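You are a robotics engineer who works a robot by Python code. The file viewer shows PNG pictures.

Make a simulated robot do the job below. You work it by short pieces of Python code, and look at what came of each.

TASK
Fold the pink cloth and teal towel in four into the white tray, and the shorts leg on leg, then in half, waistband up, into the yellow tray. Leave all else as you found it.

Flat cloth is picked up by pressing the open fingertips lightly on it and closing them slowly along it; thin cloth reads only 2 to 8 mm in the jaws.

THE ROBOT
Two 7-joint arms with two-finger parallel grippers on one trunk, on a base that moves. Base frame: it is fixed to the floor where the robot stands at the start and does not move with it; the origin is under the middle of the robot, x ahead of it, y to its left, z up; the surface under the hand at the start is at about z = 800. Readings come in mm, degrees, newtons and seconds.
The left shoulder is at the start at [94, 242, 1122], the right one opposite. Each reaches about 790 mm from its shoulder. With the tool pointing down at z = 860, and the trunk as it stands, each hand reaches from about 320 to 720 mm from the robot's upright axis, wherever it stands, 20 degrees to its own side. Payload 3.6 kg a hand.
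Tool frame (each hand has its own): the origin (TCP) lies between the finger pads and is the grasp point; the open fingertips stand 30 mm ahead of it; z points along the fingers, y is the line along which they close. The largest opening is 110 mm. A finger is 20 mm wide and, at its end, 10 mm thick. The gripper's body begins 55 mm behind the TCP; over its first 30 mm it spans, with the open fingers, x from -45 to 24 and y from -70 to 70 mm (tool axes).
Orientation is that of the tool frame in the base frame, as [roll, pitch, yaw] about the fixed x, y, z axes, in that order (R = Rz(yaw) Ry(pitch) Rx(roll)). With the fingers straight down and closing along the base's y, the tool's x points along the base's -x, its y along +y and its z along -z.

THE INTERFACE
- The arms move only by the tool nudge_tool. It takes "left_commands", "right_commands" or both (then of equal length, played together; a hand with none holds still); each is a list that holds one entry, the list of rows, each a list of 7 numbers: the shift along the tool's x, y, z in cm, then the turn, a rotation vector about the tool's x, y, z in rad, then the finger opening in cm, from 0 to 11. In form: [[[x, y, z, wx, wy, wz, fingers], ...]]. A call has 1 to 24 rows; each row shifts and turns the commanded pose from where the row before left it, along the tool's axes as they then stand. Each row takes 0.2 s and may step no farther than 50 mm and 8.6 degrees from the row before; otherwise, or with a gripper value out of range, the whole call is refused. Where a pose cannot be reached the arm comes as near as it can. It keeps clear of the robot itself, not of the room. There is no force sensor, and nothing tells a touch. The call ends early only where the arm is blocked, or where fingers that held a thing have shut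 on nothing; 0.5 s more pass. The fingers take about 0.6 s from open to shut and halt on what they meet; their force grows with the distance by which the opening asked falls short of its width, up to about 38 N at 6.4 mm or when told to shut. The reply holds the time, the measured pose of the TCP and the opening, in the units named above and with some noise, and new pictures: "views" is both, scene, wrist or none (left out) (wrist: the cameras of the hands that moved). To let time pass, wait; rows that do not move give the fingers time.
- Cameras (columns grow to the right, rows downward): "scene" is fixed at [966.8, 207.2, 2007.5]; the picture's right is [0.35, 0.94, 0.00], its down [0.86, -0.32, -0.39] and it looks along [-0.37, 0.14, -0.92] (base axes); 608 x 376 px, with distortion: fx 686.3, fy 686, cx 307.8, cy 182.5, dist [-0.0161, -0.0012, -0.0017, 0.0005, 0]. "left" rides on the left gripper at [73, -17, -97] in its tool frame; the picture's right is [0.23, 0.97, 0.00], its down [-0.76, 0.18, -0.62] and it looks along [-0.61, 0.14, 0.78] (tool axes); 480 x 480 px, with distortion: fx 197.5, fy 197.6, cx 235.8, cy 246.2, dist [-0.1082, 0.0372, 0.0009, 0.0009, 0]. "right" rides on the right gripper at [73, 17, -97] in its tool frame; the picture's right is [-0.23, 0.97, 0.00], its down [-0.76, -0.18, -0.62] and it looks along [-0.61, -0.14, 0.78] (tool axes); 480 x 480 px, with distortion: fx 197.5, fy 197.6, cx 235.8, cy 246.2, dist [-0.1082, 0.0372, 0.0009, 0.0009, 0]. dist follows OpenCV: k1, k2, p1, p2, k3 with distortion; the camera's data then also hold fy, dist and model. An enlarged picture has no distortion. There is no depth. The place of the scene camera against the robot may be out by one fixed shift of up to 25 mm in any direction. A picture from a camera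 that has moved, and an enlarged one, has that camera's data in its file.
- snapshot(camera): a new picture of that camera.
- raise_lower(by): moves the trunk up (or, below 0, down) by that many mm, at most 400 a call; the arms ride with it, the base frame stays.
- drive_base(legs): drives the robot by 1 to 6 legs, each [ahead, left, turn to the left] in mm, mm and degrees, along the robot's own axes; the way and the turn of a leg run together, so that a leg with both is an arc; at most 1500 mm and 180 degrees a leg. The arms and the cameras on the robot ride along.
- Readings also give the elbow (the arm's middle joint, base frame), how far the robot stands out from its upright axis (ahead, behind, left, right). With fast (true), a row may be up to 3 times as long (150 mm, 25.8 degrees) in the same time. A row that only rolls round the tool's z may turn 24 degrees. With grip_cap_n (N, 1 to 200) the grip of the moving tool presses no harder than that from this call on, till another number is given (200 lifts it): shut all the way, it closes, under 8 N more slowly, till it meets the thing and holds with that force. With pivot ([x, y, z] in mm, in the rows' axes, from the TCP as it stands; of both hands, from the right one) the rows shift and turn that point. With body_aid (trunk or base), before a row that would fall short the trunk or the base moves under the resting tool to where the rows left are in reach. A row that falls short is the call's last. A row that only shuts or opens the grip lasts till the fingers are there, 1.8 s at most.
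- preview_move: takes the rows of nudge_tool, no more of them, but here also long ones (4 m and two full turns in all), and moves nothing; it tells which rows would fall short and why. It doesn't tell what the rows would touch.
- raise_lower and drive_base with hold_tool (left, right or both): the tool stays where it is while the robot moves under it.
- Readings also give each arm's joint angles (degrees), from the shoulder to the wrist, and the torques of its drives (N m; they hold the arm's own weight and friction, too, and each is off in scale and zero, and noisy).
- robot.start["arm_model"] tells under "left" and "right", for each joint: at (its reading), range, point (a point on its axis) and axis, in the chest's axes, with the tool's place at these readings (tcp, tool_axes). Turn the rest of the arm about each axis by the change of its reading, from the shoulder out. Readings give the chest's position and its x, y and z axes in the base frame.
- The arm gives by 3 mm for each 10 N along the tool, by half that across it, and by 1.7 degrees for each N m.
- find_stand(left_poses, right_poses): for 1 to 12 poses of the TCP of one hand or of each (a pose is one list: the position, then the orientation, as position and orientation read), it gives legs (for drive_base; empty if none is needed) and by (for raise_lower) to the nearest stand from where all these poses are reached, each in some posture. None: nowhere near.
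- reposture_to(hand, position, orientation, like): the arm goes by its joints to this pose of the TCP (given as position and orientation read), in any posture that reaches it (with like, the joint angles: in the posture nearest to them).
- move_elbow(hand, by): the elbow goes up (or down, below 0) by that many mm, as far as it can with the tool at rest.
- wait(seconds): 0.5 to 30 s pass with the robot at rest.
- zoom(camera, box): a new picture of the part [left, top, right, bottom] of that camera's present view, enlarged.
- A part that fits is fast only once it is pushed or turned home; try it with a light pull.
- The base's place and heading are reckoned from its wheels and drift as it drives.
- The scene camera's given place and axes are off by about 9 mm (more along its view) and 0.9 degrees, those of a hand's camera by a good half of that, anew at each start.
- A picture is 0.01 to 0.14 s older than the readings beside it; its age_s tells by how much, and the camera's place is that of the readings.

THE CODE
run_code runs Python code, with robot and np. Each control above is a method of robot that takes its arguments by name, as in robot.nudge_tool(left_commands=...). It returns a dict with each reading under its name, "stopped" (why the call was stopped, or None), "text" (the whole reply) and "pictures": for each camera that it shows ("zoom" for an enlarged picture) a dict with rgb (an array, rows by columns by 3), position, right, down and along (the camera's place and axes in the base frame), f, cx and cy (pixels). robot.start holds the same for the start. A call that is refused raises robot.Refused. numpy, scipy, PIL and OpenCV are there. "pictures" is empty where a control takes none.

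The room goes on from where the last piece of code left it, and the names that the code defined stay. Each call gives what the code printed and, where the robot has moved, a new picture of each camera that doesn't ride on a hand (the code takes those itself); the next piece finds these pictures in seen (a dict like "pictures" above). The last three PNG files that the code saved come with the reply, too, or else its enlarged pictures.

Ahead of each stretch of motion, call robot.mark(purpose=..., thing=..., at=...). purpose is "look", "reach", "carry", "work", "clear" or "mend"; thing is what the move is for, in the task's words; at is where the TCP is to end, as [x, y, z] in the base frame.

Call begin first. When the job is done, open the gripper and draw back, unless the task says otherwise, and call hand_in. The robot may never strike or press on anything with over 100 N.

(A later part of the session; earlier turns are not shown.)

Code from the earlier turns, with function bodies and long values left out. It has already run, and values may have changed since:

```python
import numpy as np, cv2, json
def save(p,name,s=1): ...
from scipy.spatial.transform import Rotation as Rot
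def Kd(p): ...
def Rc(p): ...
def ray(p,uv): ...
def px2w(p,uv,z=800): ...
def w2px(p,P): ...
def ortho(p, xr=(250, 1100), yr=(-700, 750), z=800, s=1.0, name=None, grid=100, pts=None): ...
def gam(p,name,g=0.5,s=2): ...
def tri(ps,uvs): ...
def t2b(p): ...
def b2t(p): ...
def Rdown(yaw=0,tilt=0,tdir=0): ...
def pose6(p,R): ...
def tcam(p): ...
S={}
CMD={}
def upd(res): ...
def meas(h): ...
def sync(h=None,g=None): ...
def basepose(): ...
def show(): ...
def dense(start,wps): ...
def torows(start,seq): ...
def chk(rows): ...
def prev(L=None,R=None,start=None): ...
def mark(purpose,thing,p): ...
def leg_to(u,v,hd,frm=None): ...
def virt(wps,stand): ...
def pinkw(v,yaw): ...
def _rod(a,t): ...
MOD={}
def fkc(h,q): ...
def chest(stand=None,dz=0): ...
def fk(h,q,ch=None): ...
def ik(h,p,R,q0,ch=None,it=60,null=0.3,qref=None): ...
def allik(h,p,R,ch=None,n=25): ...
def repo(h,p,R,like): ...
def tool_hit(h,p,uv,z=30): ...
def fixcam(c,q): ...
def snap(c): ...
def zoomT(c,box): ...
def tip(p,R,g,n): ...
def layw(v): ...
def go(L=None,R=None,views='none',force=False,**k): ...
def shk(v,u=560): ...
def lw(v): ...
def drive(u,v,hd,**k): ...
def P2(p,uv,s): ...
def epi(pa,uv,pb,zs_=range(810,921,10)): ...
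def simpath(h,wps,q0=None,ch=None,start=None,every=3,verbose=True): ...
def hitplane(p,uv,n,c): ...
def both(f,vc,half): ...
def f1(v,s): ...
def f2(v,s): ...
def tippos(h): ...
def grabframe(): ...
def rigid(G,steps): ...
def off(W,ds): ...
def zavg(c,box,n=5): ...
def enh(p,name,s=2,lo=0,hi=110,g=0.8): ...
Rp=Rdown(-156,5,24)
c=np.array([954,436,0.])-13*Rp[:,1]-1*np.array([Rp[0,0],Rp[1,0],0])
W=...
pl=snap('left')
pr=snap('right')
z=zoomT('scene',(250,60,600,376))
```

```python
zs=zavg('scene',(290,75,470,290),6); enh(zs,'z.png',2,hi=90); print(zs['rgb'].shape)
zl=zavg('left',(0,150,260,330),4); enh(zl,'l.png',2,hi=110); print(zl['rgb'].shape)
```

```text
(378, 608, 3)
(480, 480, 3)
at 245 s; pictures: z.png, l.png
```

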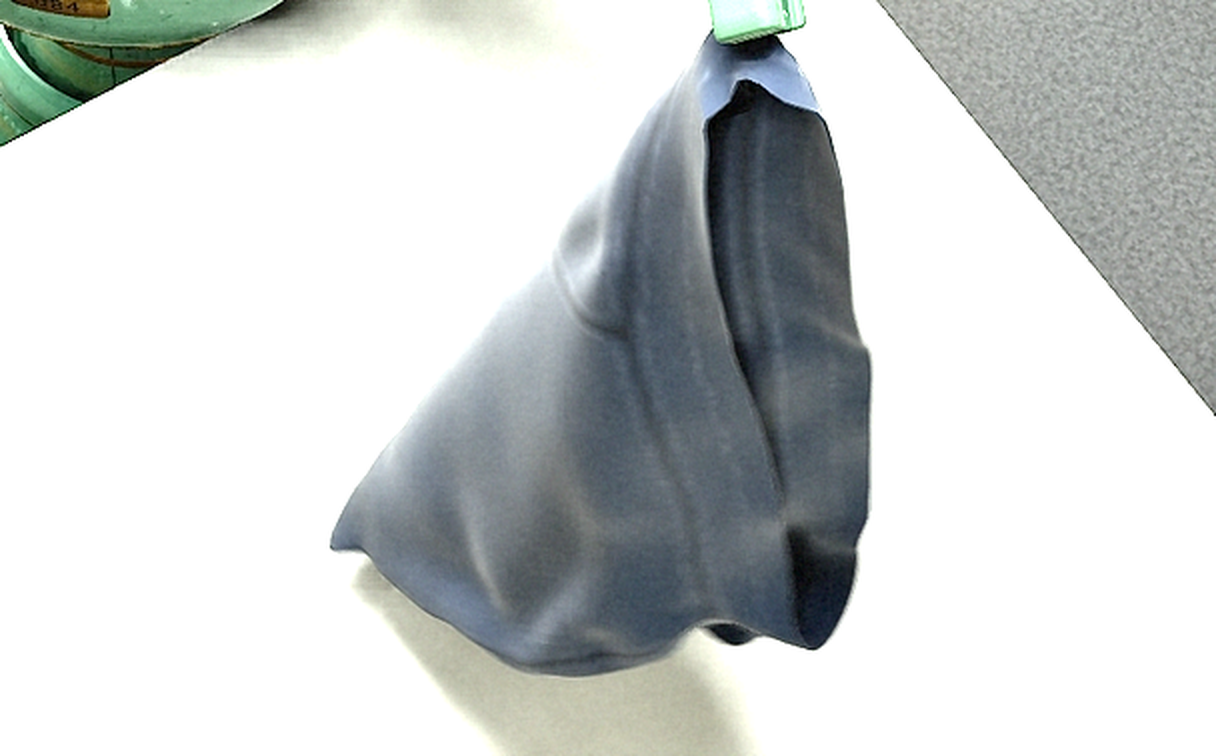

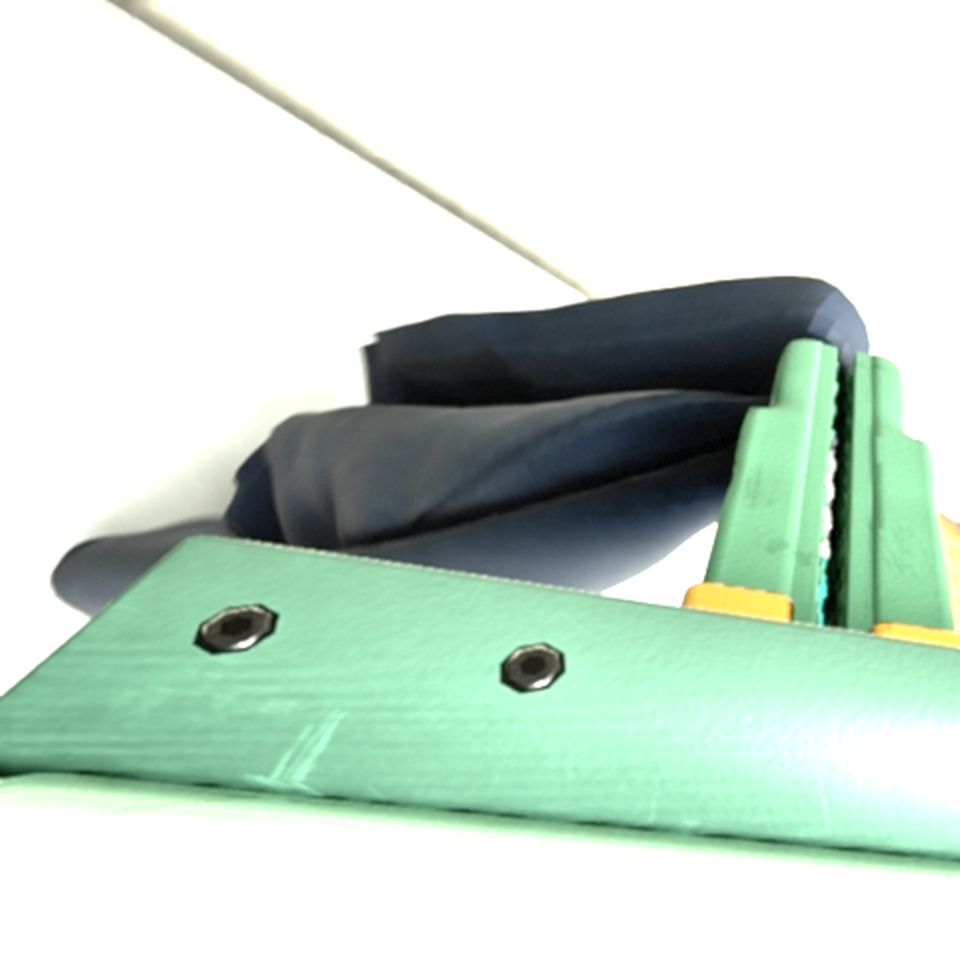

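```python
print(tippos('left'))
for uv in [(815,648),(332,547),(742,82),(868,350),(735,350),(740,643)]:
    print(uv,[px2w(zs,[np.array(uv)/2],zz)[0].round() for zz in (800,900,1000,1100,1200,1360)])
for uvl in [(372,338),(362,350),(228,518),(55,580)]:
    for uv in [(815,648),(332,547),(740,643)]:
        print(uvl,uv,tri([zs,zl],[np.array(uv)/2,np.array(uvl)/2]))
```

```text
[ 730.  330. 1380.]
(815, 648) [array([813., 430., 800.]), array([828., 397., 900.]), array([ 843.,  364., 1000.]), array([ 857.,  331., 1100.]), array([ 872.,  298., 1200.]), array([ 896.,  246., 1360.])]
(332, 547) [array([632., 246., 800.]), array([662., 229., 900.]), array([ 691.,  211., 1000.]), array([ 721.,  193., 1100.]), array([ 751.,  176., 1200.]), array([ 799.,  147., 1360.])]
(742, 82) [array([518., 596., 800.]), array([557., 549., 900.]), array([ 596.,  503., 1000.]), array([ 636.,  456., 1100.]), array([ 675.,  409., 1200.]), array([ 738.,  335., 1360.])]
(868, 350) [array([692., 555., 800.]), array([717., 512., 900.]), array([ 741.,  469., 1000.]), array([ 766.,  426., 1100.]), array([ 791.,  382., 1200.]), array([ 831.,  313., 1360.])]
(735, 350) [array([653., 494., 800.]), array([681., 455., 900.]), array([ 709.,  417., 1000.]), array([ 737.,  379., 1100.]), array([ 765.,  341., 1200.]), array([ 810.,  280., 1360.])]
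(740, 643) [array([790., 398., 800.]), array([807., 368., 900.]), array([ 823.,  338., 1000.]), array([ 840.,  307., 1100.]), array([ 857.,  277., 1200.]), array([ 884.,  229., 1360.])]
(372, 338) (815, 648) (array([ 846.41252896,  359.65962343, 1017.79225627]), [np.float64(2.02921076707048), np.float64(2.0292107670704747)])
(372, 338) (332, 547) (array([ 764.33560501,  282.20519759, 1121.79980633]), [np.float64(99.59129745557445), np.float64(99.59129745557453)])
(372, 338) (740, 643) (array([ 836.27596015,  347.2216792 , 1018.09699266]), [np.float64(17.827561349364906), np.float64(17.82756134936478)])
(362, 350) (815, 648) (array([ 843.35845793,  361.67629793, 1006.06157939]), [np.float64(0.19309423911037246), np.float64(0.19309423911022622)])
(362, 350) (332, 547) (array([ 761.44514791,  283.1422832 , 1111.1038762 ]), [np.float64(98.82892006136352), np.float64(98.82892006136338)])
(362, 350) (740, 643) (array([ 833.22767725,  349.15950321, 1005.58813547]), [np.float64(15.798636823047255), np.float64(15.798636823047593)])
(228, 518) (815, 648) (array([788.41829721, 391.12480442, 842.40824686]), [np.float64(39.11993672305978), np.float64(39.11993672305968)])
(228, 518) (332, 547) (array([705.35069755, 299.91791956, 911.57245147]), [np.float64(83.70676576809026), np.float64(83.70676576809029)])
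(228, 518) (740, 643) (array([776.91308217, 379.31319397, 815.99310657]), [np.float64(20.83706094220583), np.float64(20.837060942205873)])
(55, 580) (815, 648) (array([748.9214095 , 454.39014016, 639.97701599]), [np.float64(48.61476317991923), np.float64(48.61476317991892)])
(55, 580) (332, 547) (array([661.21431181, 338.70850045, 771.53947898]), [np.float64(95.23016912258836), np.float64(95.23016912258838)])
(55, 580) (740, 643) (array([732.87794094, 445.23439935, 586.96833166]), [np.float64(27.265472687991828), np.float64(27.26547268799162)])
at 245 s; pictures: none, as the robot has not moved
```

```python
print(MOD['left']['rg'],MOD['right']['rg'])
R0=CMD['left'][1]
def Rz(a): return Rot.from_euler('z',a,degrees=True).as_matrix()
stand=(30,290,0); ch=chest(stand)
for rot in (-50,-70,-90):
  for P in [(600,400,1385),(650,380,1385),(560,380,1385),(560,430,1400)]:
    R=Rz(rot)@R0; p=np.array(P)-30*R[:,2]
    q,e,el=ik('left',p,R,np.array(S['left_joint angles'],float),ch,it=150,null=0.1)
    rg=MOD['left']['rg']; print(rot,P,q.round(),round(e,1),el.round(),round(np.minimum(q-rg[:,0],rg[:,1]-q).min()))
```

```text
[[ -66.  170.]
 [ -23.  147.]
 [-147.  147.]
 [   2.  144.]
 [-164.  164.]
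 [-164.  164.]
 [-172.  172.]] [[ -66.  170.]
 [ -23.  147.]
 [-147.  147.]
 [   2.  144.]
 [-164.  164.]
 [-164.  164.]
 [-172.  172.]]
-50 (600, 400, 1385) [ 115.   19.  -23.   64.  133. -120. -110.] 0.0 [ 410.  626. 1214.] 31
-50 (650, 380, 1385) [ 119.    9.  -14.   44.  120. -122. -121.] 0.0 [ 413.  575. 1239.] 32
-50 (560, 380, 1385) [ 114.   23.  -26.   76.  135. -114. -104.] 0.0 [ 406.  642. 1208.] 29
-50 (560, 430, 1400) [ 117.   27.  -25.   70.  141. -121. -105.] 0.0 [ 393.  661. 1220.] 23
-70 (600, 400, 1385) [ 125.    9.   -9.   29.  146. -146. -119.] 0.0 [ 399.  577. 1267.] 18
-70 (650, 380, 1385) [ 133.    5.   48.    4.   67. -131. -148.] 54.0 [ 381.  579. 1296.] 2
-70 (560, 380, 1385) [ 117.   15.  -20.   54.  152. -133. -113.] 0.0 [ 412.  602. 1226.] 12
-70 (560, 430, 1400) [ 122.   19.  -22.   44.  162. -142. -112.] 0.0 [ 396.  622. 1251.] 2
-90 (600, 400, 1385) [ 149.    2.  -19.    4.  162. -162.  170.] 351.5 [ 320.  532. 1367.] 2
-90 (650, 380, 1385) [ 129.    6.   47.   18.   72. -149.  170.] 256.0 [ 390.  584. 1281.] 2
-90 (560, 380, 1385) [ 144.    0.  -28.   12.  162. -162.  170.] 294.0 [ 338.  519. 1351.] 2
-90 (560, 430, 1400) [ 148.    4.  -27.   12.  162. -162.  170.] 333.0 [ 323.  541. 1365.] 2
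at 245 s; pictures: none, as the robot has not moved
```

```python
ps=snap('scene')
print(px2w(ps,[(497,0),(607,115)],0).round())
print([ (k,S[k]) for k in S if 'stands' in k or 'out' in k])
S1=(60,500,-30); ch=chest(S1)
def rel2t(st,x,y): 
    a=np.radians(st[2]); return np.array([st[0]+x*np.cos(a)-y*np.sin(a),st[1]+x*np.sin(a)+y*np.cos(a)])
q0=np.array(S['left_joint angles'],float)
q1,e,el=ik('left',CMD['left'][0],R0,q0,ch,it=100,null=0.1); print('hold',q1.round(),e,el.round())
def yawtilt(R):
    z=R[:,2]; t=np.degrees(np.arccos(-z[2])); d=np.degrees(np.arctan2(z[1],z[0]))
    Q=Rdown(0,t,d)@np.diag([-1.,1,-1]); Y=Q.T@R@np.diag([-1.,1,-1]); return np.degrees(np.arctan2(Y[1,0],Y[0,0])).round(1),t.round(1),d.round(1)
for rot in (-75,-85,-95):
  for xy in [(550,100),(520,120),(580,120)]:
    P=np.r_[rel2t(S1,*xy),1405]
    R=Rz(rot)@R0; p=P-30*R[:,2]
    q,e,el=ik('left',p,R,q1,ch,it=150,null=0.1)
    rg=MOD['left']['rg']; print(rot,P.round(),yawtilt(R),q.round(),round(e,1),el.round(),round(np.minimum(q-rg[:,0],rg[:,1]-q).min()))
```

```text
[[  24. 1447.    0.]
 [ 590. 1464.    0.]]
[('stands out', [680.0, 310.0, 560.0, 410.0]), ("right joints allow a turn about the tool's z of", [200.0, -190.0]), ("left joints allow a turn about the tool's z of", [160.0, -200.0]), ('left hand out of reach, approached as far as the arm can', 'row 4 (row 4: joint 4 at its end (1 is at the shoulder); short by 13.0 mm and 3.0 degrees)')]
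hold [ 131.   22.  -66.   73.   88. -115.  -49.] 1.948945287855927e-13 [ 531.  616. 1278.]
-75 [ 586.  312. 1405.] (np.float64(129.0), np.float64(66.0), np.float64(-95.0)) [ 118.   21.  -27.   69.  131. -115. -104.] 0.0 [ 554.  612. 1228.] 33
-75 [ 570.  344. 1405.] (np.float64(129.0), np.float64(66.0), np.float64(-95.0)) [ 118.   27.  -29.   76.  136. -115. -100.] 0.0 [ 559.  643. 1224.] 28
-75 [ 622.  314. 1405.] (np.float64(129.0), np.float64(66.0), np.float64(-95.0)) [ 119.   19.  -23.   60.  129. -120. -109.] 0.0 [ 550.  602. 1234.] 35
-85 [ 586.  312. 1405.] (np.float64(119.0), np.float64(66.0), np.float64(-105.0)) [ 119.   17.  -21.   59.  138. -124. -109.] 0.0 [ 548.  592. 1233.] 26
-85 [ 570.  344. 1405.] (np.float64(119.0), np.float64(66.0), np.float64(-105.0)) [ 118.   23.  -24.   67.  144. -123. -105.] 0.0 [ 557.  623. 1226.] 20
-85 [ 622.  314. 1405.] (np.float64(119.0), np.float64(66.0), np.float64(-105.0)) [ 122.   14.  -16.   46.  134. -130. -115.] 0.0 [ 538.  582. 1250.] 30
-95 [ 586.  312. 1405.] (np.float64(109.0), np.float64(66.0), np.float64(-115.0)) [ 122.   12.  -16.   44.  146. -136. -114.] 0.0 [ 535.  574. 1252.] 18
-95 [ 570.  344. 1405.] (np.float64(109.0), np.float64(66.0), np.float64(-115.0)) [ 120.   19.  -22.   56.  153. -132. -109.] 0.0 [ 550.  605. 1237.] 11
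-95 [ 622.  314. 1405.] (np.float64(109.0), np.float64(66.0), np.float64(-115.0)) [ 134.    6.   12.   13.  117. -146. -127.] 0.0 [ 497.  573. 1311.] 11
at 245 s; pictures: none, as the robot has not moved
```

```python
WL=[tip((770,320,1405),Rdown(-70,68,-25),0,11),tip((790,300,1410),Rdown(20,70,-30),0,12)]
qL,w=simpath('left',WL,q0=q1,ch=ch); print(w)
# right start after the drive
u0,v0,h0=basepose(); Q_=Rz(S1[2]-h0)
pR=Q_@(CMD['right'][0]-[u0,v0,0])+[S1[0],S1[1],0]; RR=Q_@CMD['right'][1]; print(pR,yawtilt(RR))
Rg=Rdown(25,58,25); Qe=np.array([675,270,1038.])
WR=[tip(Qe-130*Rg[:,2],Rg,44,23),tip(Qe+25*Rg[:,2],Rg,44,6)]
qR,w=simpath('right',WR,ch=ch,start=[pR,RR,31]); print(w)
# spread and lay down
WL2=[tip((835,120,1260),Rdown(0,55,-50),0,10),tip((835,300,1000),Rdown(0,45,-70),0,10),tip((835,480,810),Rdown(0,30,-90),0,10)]
WR2=[tip((450,120,1260),Rdown(0,45,-50),0,10),tip((450,300,1000),Rdown(0,40,-70),0,10),tip((450,480,810),Rdown(0,30,-90),0,10)]
simpath('left',WL2,q0=qL,ch=ch,start=list(WL[-1][:3])); simpath('right',WR2,q0=qR,ch=ch,start=list(WR[-1][:3]))
```

```text
left 10 [ 745.  332. 1416.] [ 128.   18.  -56.   59.   77. -105.   22.] e0 el [ 530.  591. 1272.] mg 41
   left 22 [ 766.  314. 1420.] [125.  13. -45.  52.  67. -97. 104.] e0 el [ 528.  566. 1261.] mg 36
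7.18709128696713e-13
[ 512.36452383   18.66907685 1020.6       ] (np.float64(57.6), np.float64(15.8), np.float64(-82.9))
   right 22 [ 552.  213. 1123.] [ 93.  30. -60. 106.  91. -73.  40.] e0 el [ 201.  -13. 1093.] mg 38
   right 28 [ 671.  268. 1041.] [ 88.   8. -65.  78.  78. -60.  26.] e0 el [ 279.   73. 1058.] mg 31
6.530077976742585e-13
   left 9 [ 819.  139. 1277.] [117.  -5. -40.  21.  62. -75.  73.] e74 el [ 495.  478. 1224.] mg 18
   left 19 [ 828.  320. 1021.] [168.   1. 145.  79. 162. -80.  60.] e800 el [ 404.  608. 1396.] mg 2
   left 29 [835. 495. 836.] [151.  36. 145.  79. 162. -79.  40.] e683 el [ 516.  745. 1287.] mg 2
   right 9 [ 436.  136. 1281.] [ 150.   25.  -93.   97.  135. -127.   82.] e0 el [ 141.   53. 1341.] mg 20
   right 19 [ 443.  318. 1023.] [ 137.  -11. -107.  101.  137. -117.  113.] e0 el [ 286.  195. 1285.] mg 12
   right 29 [450. 495. 836.] [  82.  -21. -100.   62.  127. -151.  133.] e201 el [ 319.  232. 1020.] mg 2
at 245 s; pictures: none, as the robot has not moved
```

```python
S0=(20,300,0); ch=chest(S0)
q1,e,el=ik('left',CMD['left'][0],R0,q0,ch,it=100,null=0.1); print('hold',q1.round(),e,el.round())
WL=[tip((660,370,1402),Rdown(-190,64,-35),0,8),tip((600,390,1410),Rdown(-225,62,-50),0,8)]
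qL,w=simpath('left',WL,q0=q1,ch=ch); print(w)
Q_=Rz(S0[2]-h0)
pR=Q_@(CMD['right'][0]-[u0,v0,0])+[S0[0],S0[1],0]; RR=Q_@CMD['right'][1]; print(pR,yawtilt(RR))
for az in (-60,-90):
    Qe=np.array([600+118*np.cos(np.radians(az)),390+118*np.sin(np.radians(az)),1038.])
    Rg=Rdown(min(az+180,105),58,min(az+180,100))
    WR=[tip(Qe-130*Rg[:,2],Rg,44,16),tip(Qe+25*Rg[:,2],Rg,44,6)]
    qR,w=simpath('right',WR,ch=ch,start=[pR,RR,31]); print(w)
WL2=[tip((760,485,1270),Rdown(-130,55,-10),0,12),tip((600,485,1030),Rdown(-100,42,0),0,10),tip((420,485,810),Rdown(-90,30,0),0,10)]
WR2=[tip((760,115,1270),Rdown(90,55,10),0,12),tip((600,115,1030),Rdown(90,42,0),0,10),tip((420,115,810),Rdown(90,30,0),0,10)]
simpath('left',WL2,q0=qL,ch=ch,start=list(WL[-1][:3])); simpath('right',WR2,q0=qR,ch=ch,start=list(WR[-1][:3]))
```

```text
hold [126.   4. -51.  50.  81. -90. -87.] 3.045209084432278e-13 [ 394.  542. 1266.]
   left 7 [ 638.  385. 1415.] [ 125.   15.  -43.   64.  101. -102. -110.] e0 el [ 390.  605. 1259.] mg 38
   left 15 [ 583.  410. 1424.] [ 122.   18.  -31.   67.  118. -117. -133.] e0 el [ 390.  623. 1250.] mg 39
7.90015764251806e-13
[ 652.42463098  109.33745484 1020.6       ] (np.float64(87.6), np.float64(15.8), np.float64(-52.9))
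   right 15 [ 683.  154. 1123.] [ 107.    7.  -10.   11.  127. -143.  -33.] e3 el [ 423.   26. 1175.] mg 9
   right 21 [ 660.  284. 1041.] [  84.    2.  -24.   46.  124. -120.  -31.] e0 el [ 421.   59. 1049.] mg 25
3.25081664907956
   right 15 [ 600.  136. 1123.] [  85.   36.  -38.   79.  148. -110.  -11.] e0 el [ 374. -111. 1065.] mg 16
   right 21 [ 600.  268. 1041.] [ 73.  20. -37.  84. 124. -98. -11.] e0 el [390. -31. 998.] mg 40
5.349711639137411e-13
   left 11 [ 736.  489. 1287.] [ 114.   21.  -50.   63.   84. -101.  -67.] e0 el [ 405.  633. 1200.] mg 44
   left 21 [ 580.  485. 1052.] [ 105.   47.  -79.  120.   92. -106.    5.] e0 el [ 349.  750. 1139.] mg 24
   left 31 [405. 485. 836.] [  73.   53.  -93.  142.   65. -111.   39.] e30 el [ 299.  774. 1019.] mg 2
   right 11 [ 736.  111. 1287.] [ 115.   22.  -52.   63.   86. -100.  -26.] e0 el [ 403.  -37. 1203.] mg 45
   right 21 [ 580.  115. 1052.] [ 105.   47.  -80.  121.   92. -106.   15.] e0 el [ 349. -150. 1140.] mg 23
   right 31 [405. 115. 836.] [  73.   53.  -94.  142.   64. -111.   39.] e32 el [ 300. -174. 1020.] mg 2
at 245 s; pictures: none, as the robot has not moved
```

```python
mark('carry','shorts',CMD['left'][0])
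drive(10,300,0,hold_tool='left'); show()
CMD['left'][2]=0
Rpre=Rdown(95,52,90)
WL=[tip((660,370,1402),Rdown(-190,64,-35),0,7),tip((600,390,1410),Rdown(-225,62,-50),0,7)]
WR=[tip((600,90,1120),Rpre,44,14)]
prev(WL,WR)
```

```text
left p [ 708.4  347.6 1390.6] cmd [ 708.4  347.6 1390.6] dR 0.0 w 2.3 q [126.6, 3.1, -51.3, 46.2, 80.6, -87.8, -89.9] elb [ 383.  538. 1268.]
right p [ 648.1  114.2 1020.5] cmd [ 648.1  114.2 1020.5] dR 0.0 w 30.8 q [111.6, 24.2, -90.5, 72.1, 124.0, -122.7, 1.1] elb [ 406.  -41. 1171.]
t 252.3 base [ 11.1 295.7   0.5] chest [  91.  298. 1125.] stopped None
left (14, np.float64(13.5), np.float64(4.3))
right (14, np.float64(9.7), np.float64(4.7))
every row is in reach
at 252 s; pictures: scene
```

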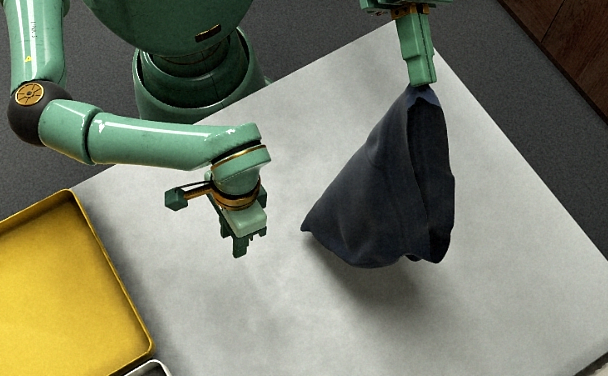

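```python
mark('reach','shorts',WR[-1][0])
go(L=WL,R=WR); show()
upd(robot.wait(seconds=1.0))
pr=snap('right'); enh(pr,'r.png',2,hi=130)
zs=zavg('scene',(200,0,460,260),4); enh(zs,'z.png',2,hi=100)
```

```text
left p [ 581.6  410.9 1425.1] cmd [ 583.   410.3 1424.1] dR 0.2 w 1.9 q [124.3, 18.6, -35.5, 64.8, 119.2, -112.4, -136.1] elb [ 375.  627. 1257.]
right p [ 599.8   66.4 1138.7] cmd [ 600.    66.4 1138.5] dR 0.2 w 42.9 q [101.5, 47.0, -61.2, 70.3, 162.6, -111.0, -25.4] elb [ 347. -151. 1133.]
t 256.4 base [ 11.2 295.7   0.5] chest [  90.  298. 1125.] stopped None
at 258 s; pictures: scene, r.png, z.png
```

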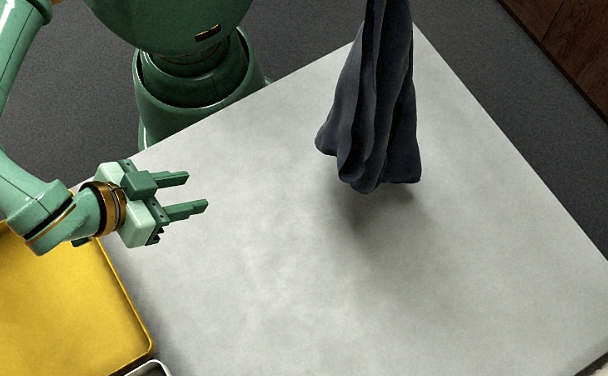

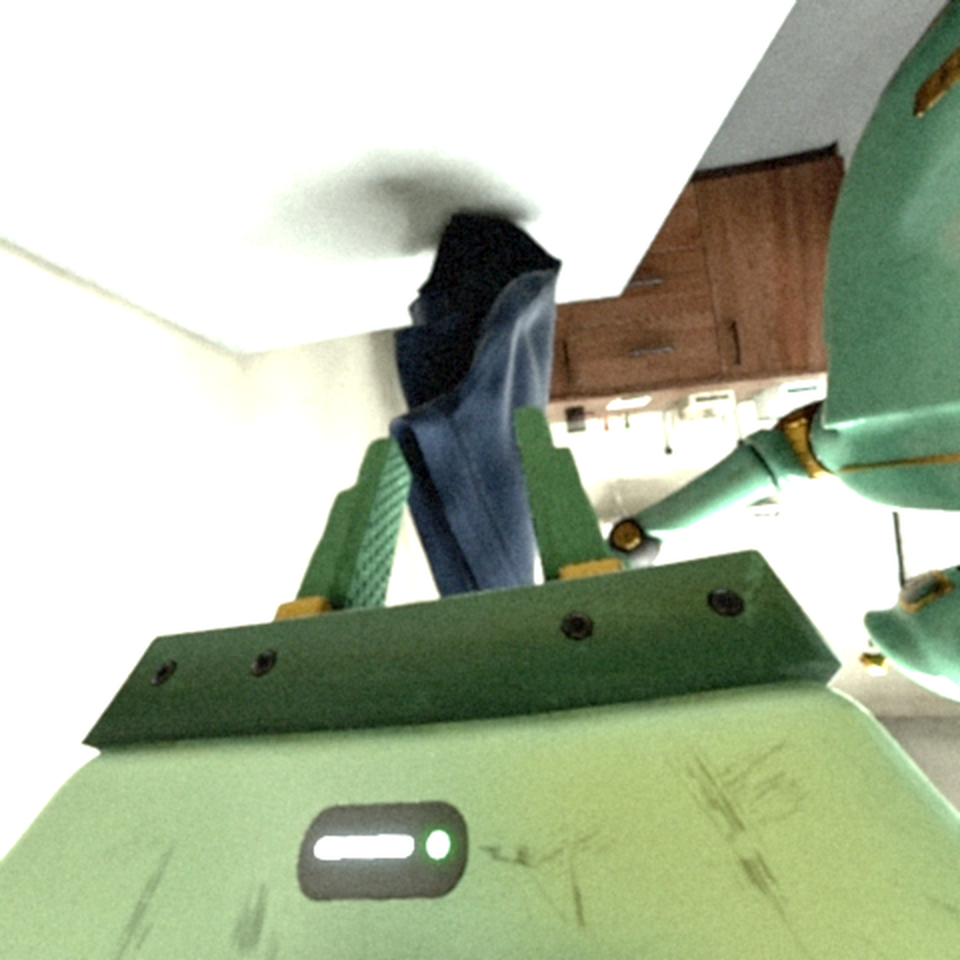

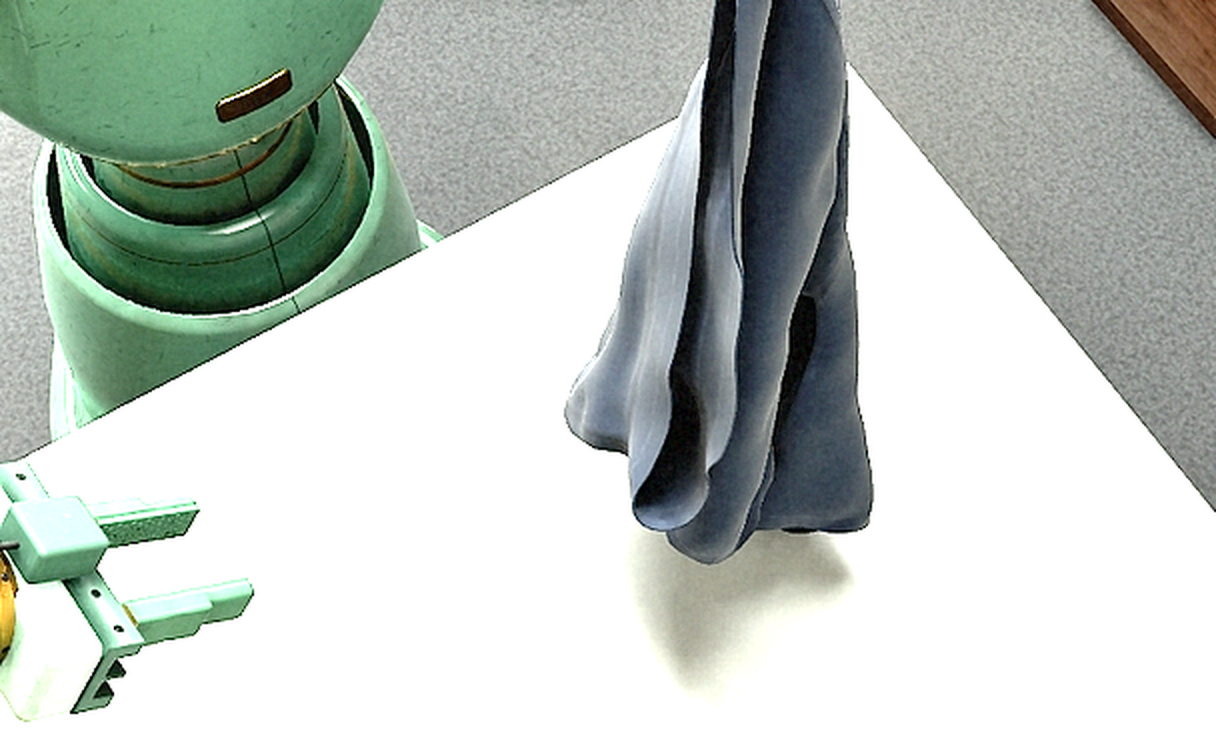

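```python
zs=zavg('scene',(315,115,405,205),8); enh(zs,'z.png',2,hi=100)
zr=zavg('right',(170,140,290,260),8); enh(zr,'r.png',2,hi=110)
zl=zavg('left',(60,60,420,420),3); enh(zl,'l.png',2,hi=130)
```

```text
at 258 s; pictures: z.png, r.png, l.png
```

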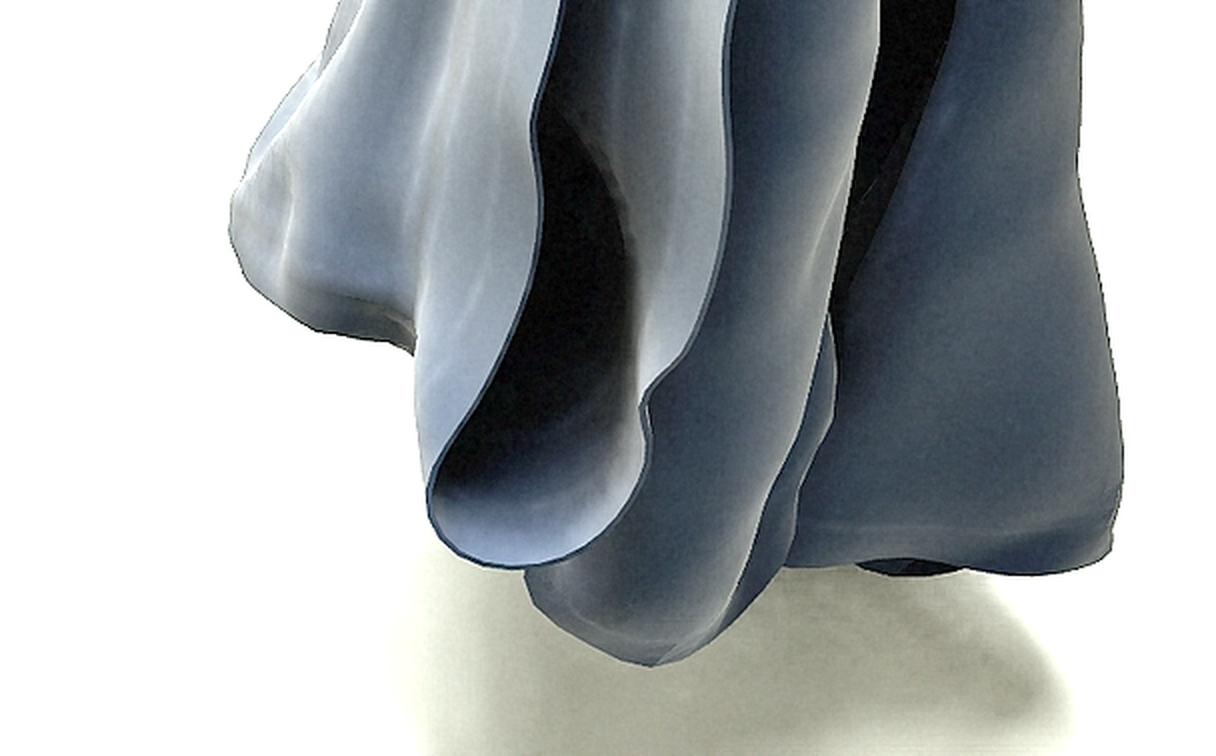

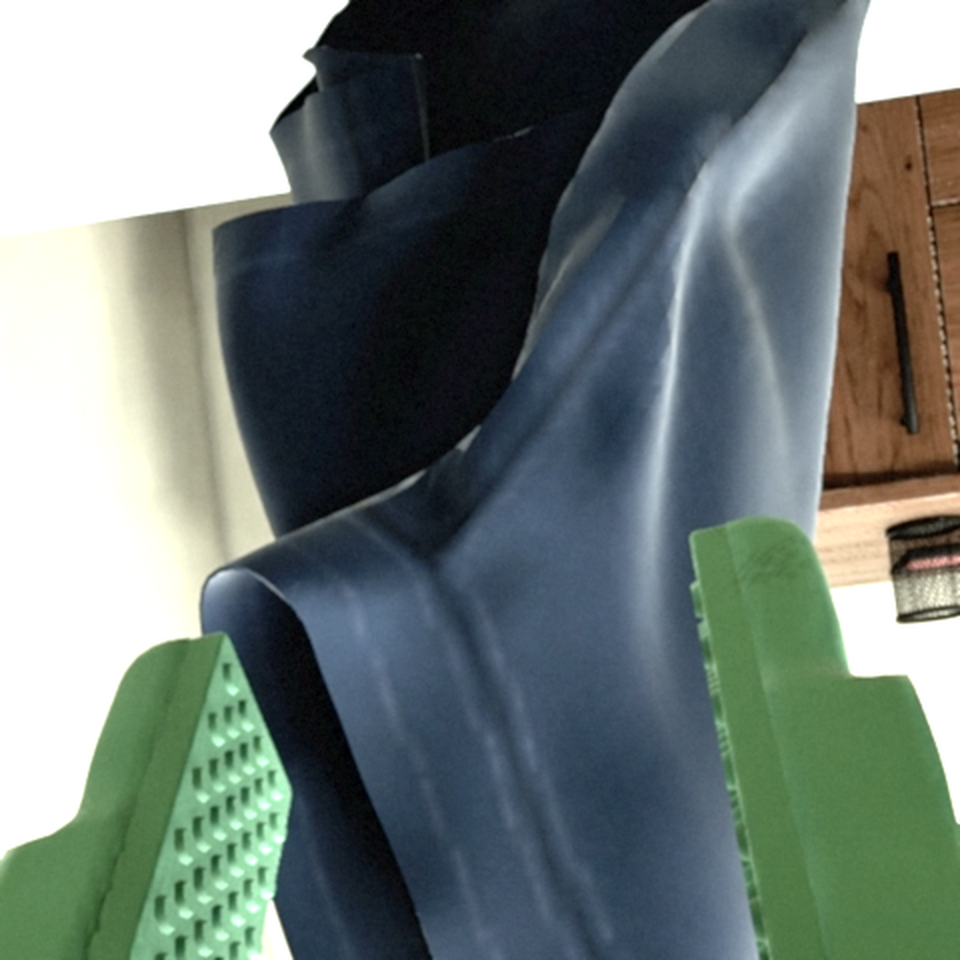

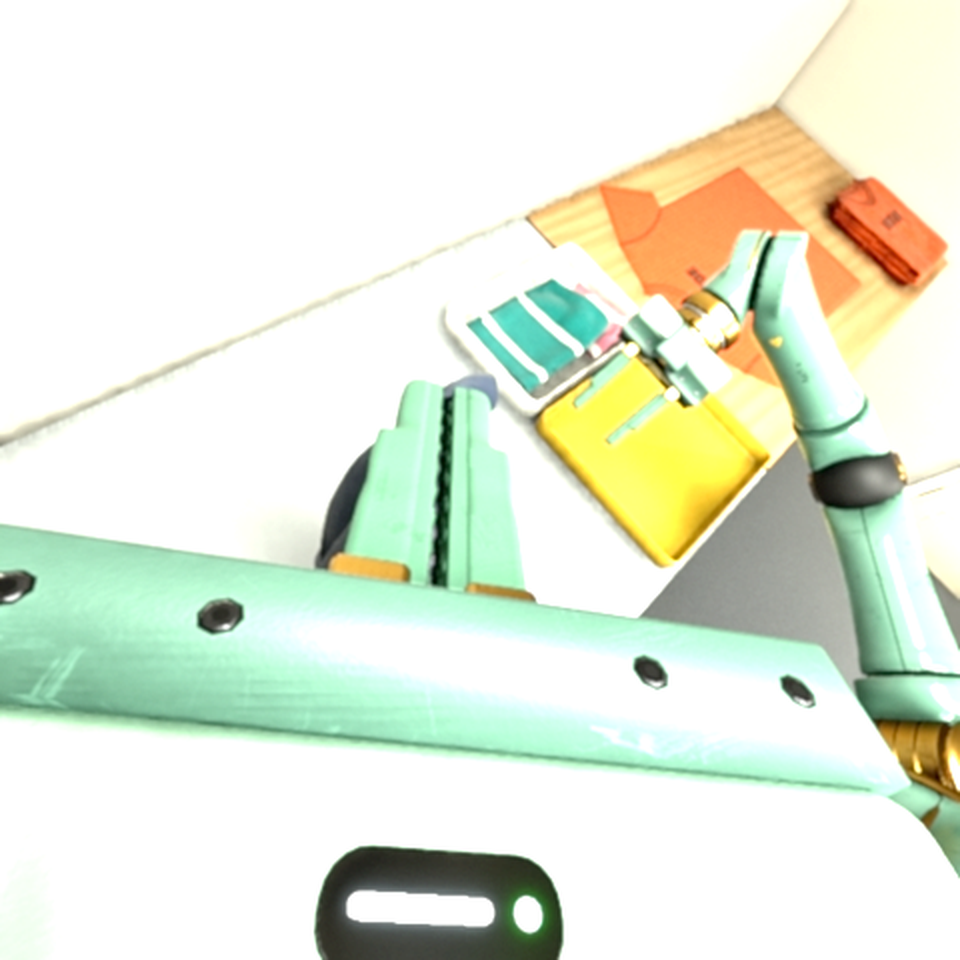

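```python
def ep(pa,uv,pb,zz): return [(z,px2w(pa,[P2(pa,uv,2)],z)[0].round().tolist(),(w2px(pb,px2w(pa,[P2(pa,uv,2)],z))[0]*2).round().tolist()) for z in zz]
for uv in [(505,566),(430,495),(640,470),(645,400),(520,320),(700,320),(540,120),(728,120),(415,345)]:
    print(uv)
    for r in ep(zs,uv,zr,range(1010,1131,20)): print('   ',r)
```

```text
(505, 566)
    (1010, [665.0, 314.0, 1010.0], [280.0, 347.0])
    (1030, [671.0, 308.0, 1030.0], [257.0, 426.0])
    (1050, [678.0, 303.0, 1050.0], [233.0, 507.0])
    (1070, [684.0, 297.0, 1070.0], [209.0, 591.0])
    (1090, [691.0, 292.0, 1090.0], [184.0, 677.0])
    (1110, [698.0, 286.0, 1110.0], [158.0, 766.0])
    (1130, [704.0, 280.0, 1130.0], [132.0, 858.0])
(430, 495)
    (1010, [645.0, 310.0, 1010.0], [356.0, 329.0])
    (1030, [652.0, 305.0, 1030.0], [333.0, 410.0])
    (1050, [659.0, 299.0, 1050.0], [308.0, 493.0])
    (1070, [666.0, 293.0, 1070.0], [283.0, 578.0])
    (1090, [673.0, 288.0, 1090.0], [257.0, 666.0])
    (1110, [680.0, 282.0, 1110.0], [230.0, 756.0])
    (1130, [687.0, 277.0, 1130.0], [203.0, 849.0])
(640, 470)
    (1010, [662.0, 347.0, 1010.0], [321.0, 385.0])
    (1030, [668.0, 340.0, 1030.0], [300.0, 457.0])
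    (1050, [675.0, 334.0, 1050.0], [278.0, 532.0])
    (1070, [682.0, 328.0, 1070.0], [255.0, 609.0])
    (1090, [688.0, 322.0, 1090.0], [232.0, 689.0])
    (1110, [695.0, 315.0, 1110.0], [208.0, 770.0])
    (1130, [702.0, 309.0, 1130.0], [183.0, 855.0])
(645, 400)
    (1010, [650.0, 356.0, 1010.0], [371.0, 388.0])
    (1030, [657.0, 349.0, 1030.0], [349.0, 460.0])
    (1050, [664.0, 343.0, 1050.0], [327.0, 533.0])
    (1070, [671.0, 336.0, 1070.0], [305.0, 609.0])
    (1090, [678.0, 330.0, 1090.0], [282.0, 686.0])
    (1110, [685.0, 323.0, 1110.0], [258.0, 767.0])
    (1130, [691.0, 317.0, 1130.0], [233.0, 849.0])
(520, 320)
    (1010, [623.0, 345.0, 1010.0], [464.0, 362.0])
    (1030, [631.0, 339.0, 1030.0], [441.0, 436.0])
    (1050, [638.0, 332.0, 1050.0], [418.0, 511.0])
    (1070, [646.0, 326.0, 1070.0], [394.0, 590.0])
    (1090, [653.0, 320.0, 1090.0], [369.0, 670.0])
    (1110, [660.0, 314.0, 1110.0], [344.0, 753.0])
    (1130, [668.0, 307.0, 1130.0], [318.0, 839.0])
(700, 320)
    (1010, [642.0, 374.0, 1010.0], [412.0, 403.0])
    (1030, [649.0, 367.0, 1030.0], [392.0, 472.0])
    (1050, [656.0, 360.0, 1050.0], [370.0, 542.0])
    (1070, [663.0, 354.0, 1070.0], [349.0, 614.0])
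    (1090, [670.0, 347.0, 1090.0], [326.0, 689.0])
    (1110, [677.0, 340.0, 1110.0], [303.0, 766.0])
    (1130, [684.0, 333.0, 1130.0], [279.0, 846.0])
(540, 120)
    (1010, [589.0, 372.0, 1010.0], [597.0, 375.0])
    (1030, [598.0, 365.0, 1030.0], [575.0, 444.0])
    (1050, [606.0, 359.0, 1050.0], [552.0, 516.0])
    (1070, [614.0, 352.0, 1070.0], [529.0, 590.0])
    (1090, [622.0, 345.0, 1090.0], [505.0, 666.0])
    (1110, [630.0, 338.0, 1110.0], [480.0, 744.0])
    (1130, [638.0, 331.0, 1130.0], [455.0, 825.0])
(728, 120)
    (1010, [609.0, 403.0, 1010.0], [536.0, 415.0])
    (1030, [617.0, 396.0, 1030.0], [516.0, 480.0])
    (1050, [624.0, 388.0, 1050.0], [495.0, 546.0])
    (1070, [632.0, 381.0, 1070.0], [474.0, 614.0])
    (1090, [640.0, 373.0, 1090.0], [452.0, 685.0])
    (1110, [647.0, 366.0, 1110.0], [429.0, 758.0])
    (1130, [655.0, 359.0, 1130.0], [406.0, 833.0])
(415, 345)
    (1010, [617.0, 325.0, 1010.0], [479.0, 333.0])
    (1030, [625.0, 319.0, 1030.0], [455.0, 411.0])
    (1050, [632.0, 313.0, 1050.0], [430.0, 491.0])
    (1070, [640.0, 307.0, 1070.0], [405.0, 574.0])
    (1090, [647.0, 302.0, 1090.0], [379.0, 659.0])
    (1110, [655.0, 296.0, 1110.0], [352.0, 746.0])
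    (1130, [662.0, 290.0, 1130.0], [325.0, 836.0])
at 258 s; pictures: none, as the robot has not moved
```

```python
RL=Rdown(-250,62,-75)
WL=[tip((505,400,1410),RL,0,8)]
Rg=Rdown(112,62,112); Qe=np.array([541,282,1066.])
WR=[tip(Qe-100*Rg[:,2],Rg,60,8)]
qL,_=simpath('left',WL); qR,_=simpath('right',WR+[tip(Qe+25*Rg[:,2],Rg,60,5)])
prev(WL,WR)
WL2=[tip((650,470,1330),Rdown(-170,58,-30),0,10),tip((760,480,1270),Rdown(-130,55,-10),0,6)]
WR2=[tip((650,190,1200),Rdown(100,52,55),0,10),tip((760,130,1270),Rdown(90,55,10),0,6)]
simpath('left',WL2,q0=qL,start=list(WL[-1][:3])); simpath('right',WR2,q0=qR,start=list(tip(Qe+25*Rg[:,2],Rg,0,5)[:3]))
```

```text
left 7 [ 498.  426. 1424.] [ 120.   20.  -23.   69.  146. -129. -135.] e0 el [ 380.  638. 1238.] mg 18
   right 7 [ 584.  176. 1127.] [  87.   22.  -33.   62.  162. -136.   -8.] e26 el [ 405.  -44. 1071.] mg 2
   right 12 [ 543.  278. 1068.] [  77.   17.  -37.   80.  146. -114.  -15.] e0 el [ 397.  -16. 1012.] mg 18
left (8, np.float64(10.8), np.float64(3.1))
right (8, np.float64(13.9), np.float64(2.8))
right hand would fall short: row 8 (row 8: joint 5 at its end (1 is at the shoulder); short by 15.0 mm and 3.0 degrees; another posture of the arm reaches the last pose; with body_aid the robot looks for a place from which the rows are in reach)
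   left 9 [ 628.  483. 1346.] [ 117.   31.  -46.   78.  109. -107.  -91.] e0 el [ 367.  686. 1214.] mg 53
   left 15 [ 736.  484. 1287.] [117.  20. -56.  59.  87. -96. -69.] e0 el [ 392.  629. 1213.] mg 43
   right 9 [ 636.  171. 1218.] [ 100.   31.  -42.   83.  117. -102.  -18.] e0 el [ 393.  -84. 1131.] mg 47
   right 15 [ 736.  126. 1287.] [116.  21. -55.  61.  86. -98. -26.] e0 el [ 401.  -29. 1210.] mg 44
at 258 s; pictures: scene
```

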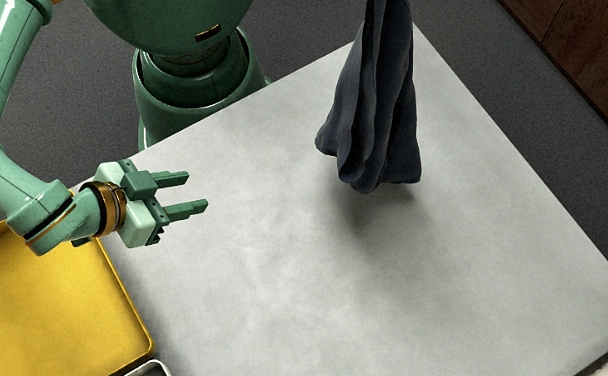

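```python
WL=[tip((505,415,1410),RL,0,8)]
Rg=Rdown(108,62,102); Qe=np.array([541,297,1066.])
WR=[tip(Qe-90*Rg[:,2],Rg,60,8)]
qL,_=simpath('left',WL); qR,_=simpath('right',WR+[tip(Qe+25*Rg[:,2],Rg,60,5)])
r=prev(WL,WR)
if 'every row' in r['text']:
    mark('reach','shorts',WR[-1][0])
    go(L=WL,R=WR); upd(robot.wait(seconds=1.5)); show()
    zs=zavg('scene',(240,30,400,190),6); enh(zs,'z.png',2,hi=100)
    zr=zavg('right',(130,100,330,300),6); enh(zr,'r.png',2,hi=110)
```

```text
left 7 [ 498.  441. 1424.] [ 120.   22.  -23.   69.  148. -130. -135.] e0 el [ 376.  647. 1238.] mg 16
   right 7 [ 563.  193. 1122.] [  81.   29.  -34.   81.  152. -114.  -16.] e0 el [ 386.  -75. 1044.] mg 12
   right 12 [ 542.  293. 1068.] [  73.   18.  -36.   88.  134. -102.  -17.] e0 el [389. -23. 997.] mg 30
left (8, np.float64(11.3), np.float64(3.1))
right (8, np.float64(16.7), np.float64(2.0))
every row is in reach
left p [ 497.2  441.6 1424.7] cmd [ 498.1  440.6 1424.1] dR 0.1 w 1.9 q [122.4, 25.2, -29.9, 68.7, 149.9, -123.9, -140.1] elb [ 366.  662. 1245.]
right p [ 562.8  193.2 1122.9] cmd [ 563.   193.4 1122.3] dR 0.4 w 59.7 q [92.3, 37.9, -56.2, 81.1, 159.9, -97.4, -31.1] elb [ 375. -112. 1093.]
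t 261.5 base [ 11.2 295.7   0.5] chest [  91.  298. 1125.] stopped None
at 263 s; pictures: scene, z.png, r.png
```

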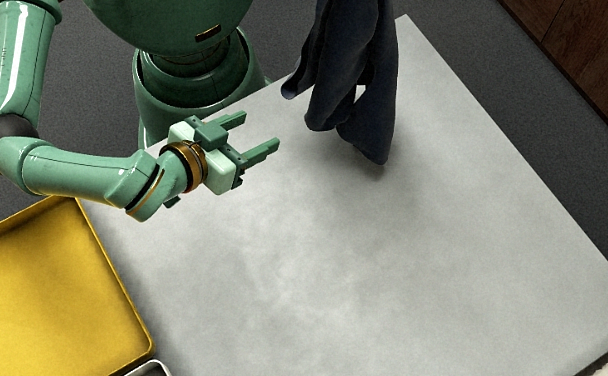

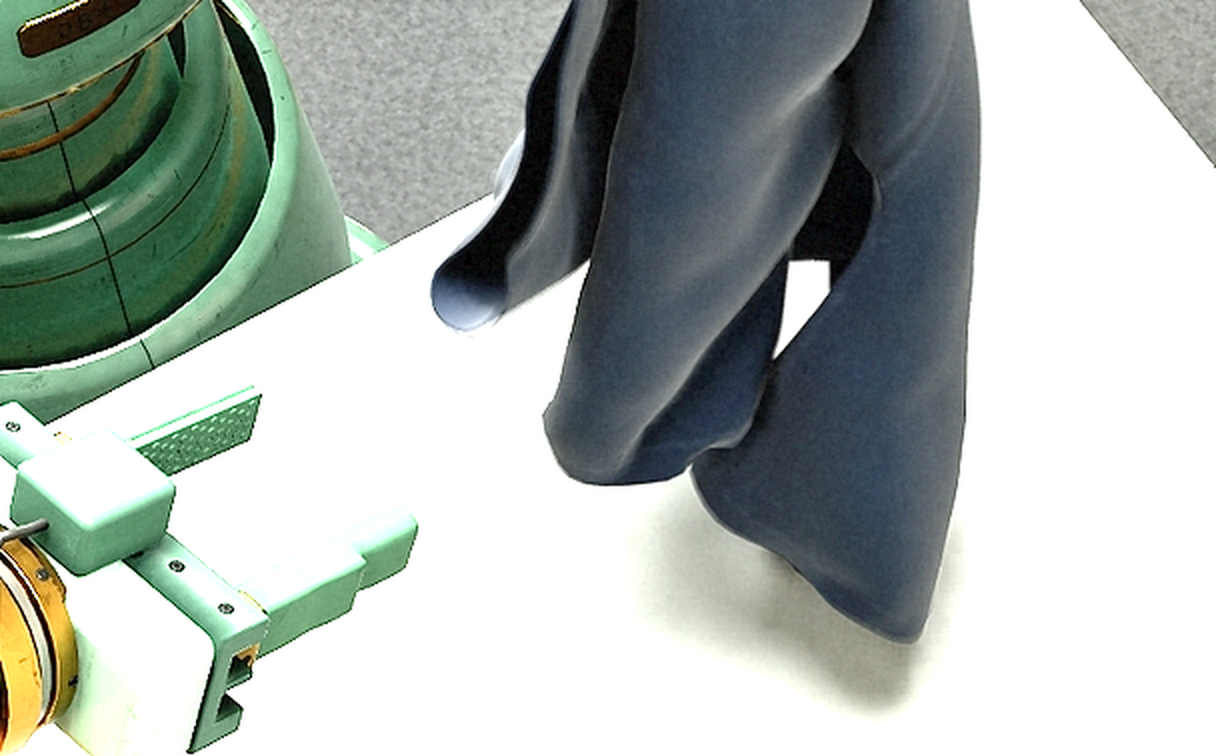

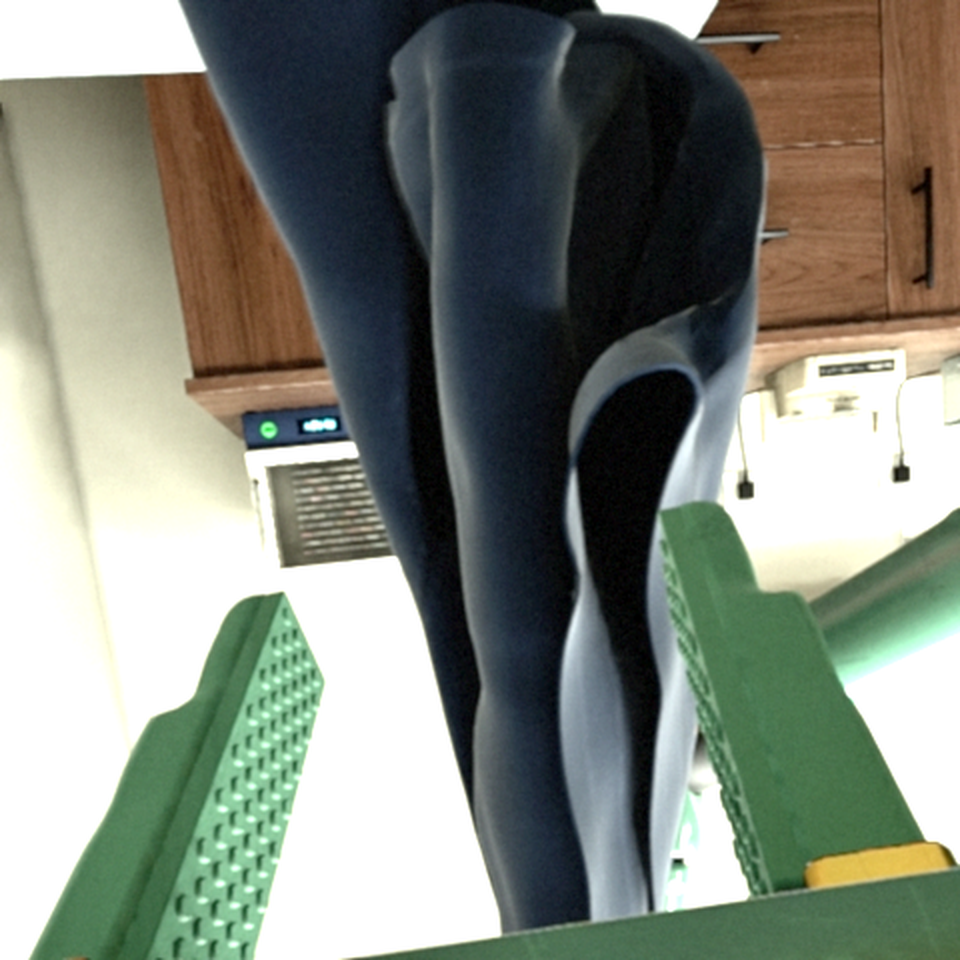

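```python
for uv in [(462,331),(432,295),(505,300),(520,190),(548,415),(600,250),(590,262)]:
    print(uv)
    for r in ep(zs,uv,zr,range(970,1151,20)): print('   ',r)
```

```text
(462, 331)
    (970, [468.0, 325.0, 970.0], [717.0, 3.0])
    (990, [478.0, 319.0, 990.0], [693.0, 78.0])
    (1010, [488.0, 314.0, 1010.0], [669.0, 155.0])
    (1030, [498.0, 308.0, 1030.0], [643.0, 234.0])
    (1050, [508.0, 303.0, 1050.0], [617.0, 316.0])
    (1070, [518.0, 297.0, 1070.0], [590.0, 400.0])
    (1090, [528.0, 291.0, 1090.0], [563.0, 487.0])
    (1110, [539.0, 286.0, 1110.0], [534.0, 577.0])
    (1130, [549.0, 280.0, 1130.0], [505.0, 669.0])
    (1150, [559.0, 274.0, 1150.0], [475.0, 764.0])
(432, 295)
    (970, [449.0, 324.0, 970.0], [788.0, -3.0])
    (990, [459.0, 318.0, 990.0], [763.0, 72.0])
    (1010, [470.0, 312.0, 1010.0], [739.0, 149.0])
    (1030, [480.0, 307.0, 1030.0], [713.0, 228.0])
    (1050, [491.0, 301.0, 1050.0], [687.0, 310.0])
    (1070, [501.0, 296.0, 1070.0], [660.0, 393.0])
    (1090, [512.0, 290.0, 1090.0], [632.0, 480.0])
    (1110, [522.0, 284.0, 1110.0], [603.0, 569.0])
    (1130, [533.0, 279.0, 1130.0], [573.0, 661.0])
    (1150, [543.0, 273.0, 1150.0], [542.0, 755.0])
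(505, 300)
    (970, [465.0, 345.0, 970.0], [699.0, 46.0])
    (990, [475.0, 339.0, 990.0], [677.0, 115.0])
    (1010, [485.0, 333.0, 1010.0], [654.0, 186.0])
    (1030, [496.0, 327.0, 1030.0], [631.0, 259.0])
    (1050, [506.0, 321.0, 1050.0], [607.0, 334.0])
    (1070, [516.0, 315.0, 1070.0], [582.0, 412.0])
    (1090, [526.0, 309.0, 1090.0], [557.0, 492.0])
    (1110, [536.0, 303.0, 1110.0], [531.0, 574.0])
    (1130, [546.0, 297.0, 1130.0], [504.0, 659.0])
    (1150, [557.0, 291.0, 1150.0], [476.0, 747.0])
(520, 190)
    (970, [428.0, 375.0, 970.0], [776.0, 95.0])
    (990, [439.0, 369.0, 990.0], [756.0, 155.0])
    (1010, [449.0, 362.0, 1010.0], [736.0, 217.0])
    (1030, [460.0, 355.0, 1030.0], [715.0, 281.0])
    (1050, [471.0, 349.0, 1050.0], [693.0, 348.0])
    (1070, [482.0, 342.0, 1070.0], [671.0, 416.0])
    (1090, [493.0, 336.0, 1090.0], [648.0, 487.0])
    (1110, [504.0, 329.0, 1110.0], [624.0, 560.0])
    (1130, [515.0, 322.0, 1130.0], [600.0, 635.0])
    (1150, [526.0, 316.0, 1150.0], [575.0, 713.0])
(548, 415)
    (970, [514.0, 333.0, 970.0], [537.0, 26.0])
    (990, [523.0, 327.0, 990.0], [514.0, 101.0])
    (1010, [533.0, 322.0, 1010.0], [491.0, 177.0])
    (1030, [542.0, 316.0, 1030.0], [467.0, 256.0])
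    (1050, [551.0, 310.0, 1050.0], [442.0, 337.0])
    (1070, [560.0, 304.0, 1070.0], [417.0, 421.0])
    (1090, [570.0, 298.0, 1090.0], [390.0, 507.0])
    (1110, [579.0, 293.0, 1110.0], [363.0, 595.0])
    (1130, [588.0, 287.0, 1130.0], [335.0, 687.0])
    (1150, [597.0, 281.0, 1150.0], [306.0, 781.0])
(600, 250)
    (970, [466.0, 387.0, 970.0], [651.0, 117.0])
    (990, [476.0, 380.0, 990.0], [633.0, 176.0])
    (1010, [486.0, 373.0, 1010.0], [613.0, 237.0])
    (1030, [496.0, 366.0, 1030.0], [593.0, 300.0])
    (1050, [506.0, 359.0, 1050.0], [573.0, 365.0])
    (1070, [516.0, 352.0, 1070.0], [552.0, 432.0])
    (1090, [527.0, 346.0, 1090.0], [530.0, 501.0])
    (1110, [537.0, 339.0, 1110.0], [507.0, 572.0])
    (1130, [547.0, 332.0, 1130.0], [484.0, 646.0])
    (1150, [557.0, 325.0, 1150.0], [460.0, 722.0])
(590, 262)
    (970, [468.0, 381.0, 970.0], [650.0, 108.0])
    (990, [478.0, 374.0, 990.0], [631.0, 169.0])
    (1010, [488.0, 367.0, 1010.0], [611.0, 231.0])
    (1030, [498.0, 360.0, 1030.0], [591.0, 295.0])
    (1050, [509.0, 354.0, 1050.0], [570.0, 361.0])
    (1070, [519.0, 347.0, 1070.0], [548.0, 430.0])
    (1090, [529.0, 340.0, 1090.0], [526.0, 500.0])
    (1110, [539.0, 334.0, 1110.0], [503.0, 573.0])
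    (1130, [549.0, 327.0, 1130.0], [479.0, 648.0])
    (1150, [559.0, 320.0, 1150.0], [455.0, 726.0])
at 263 s; pictures: none, as the robot has not moved
```

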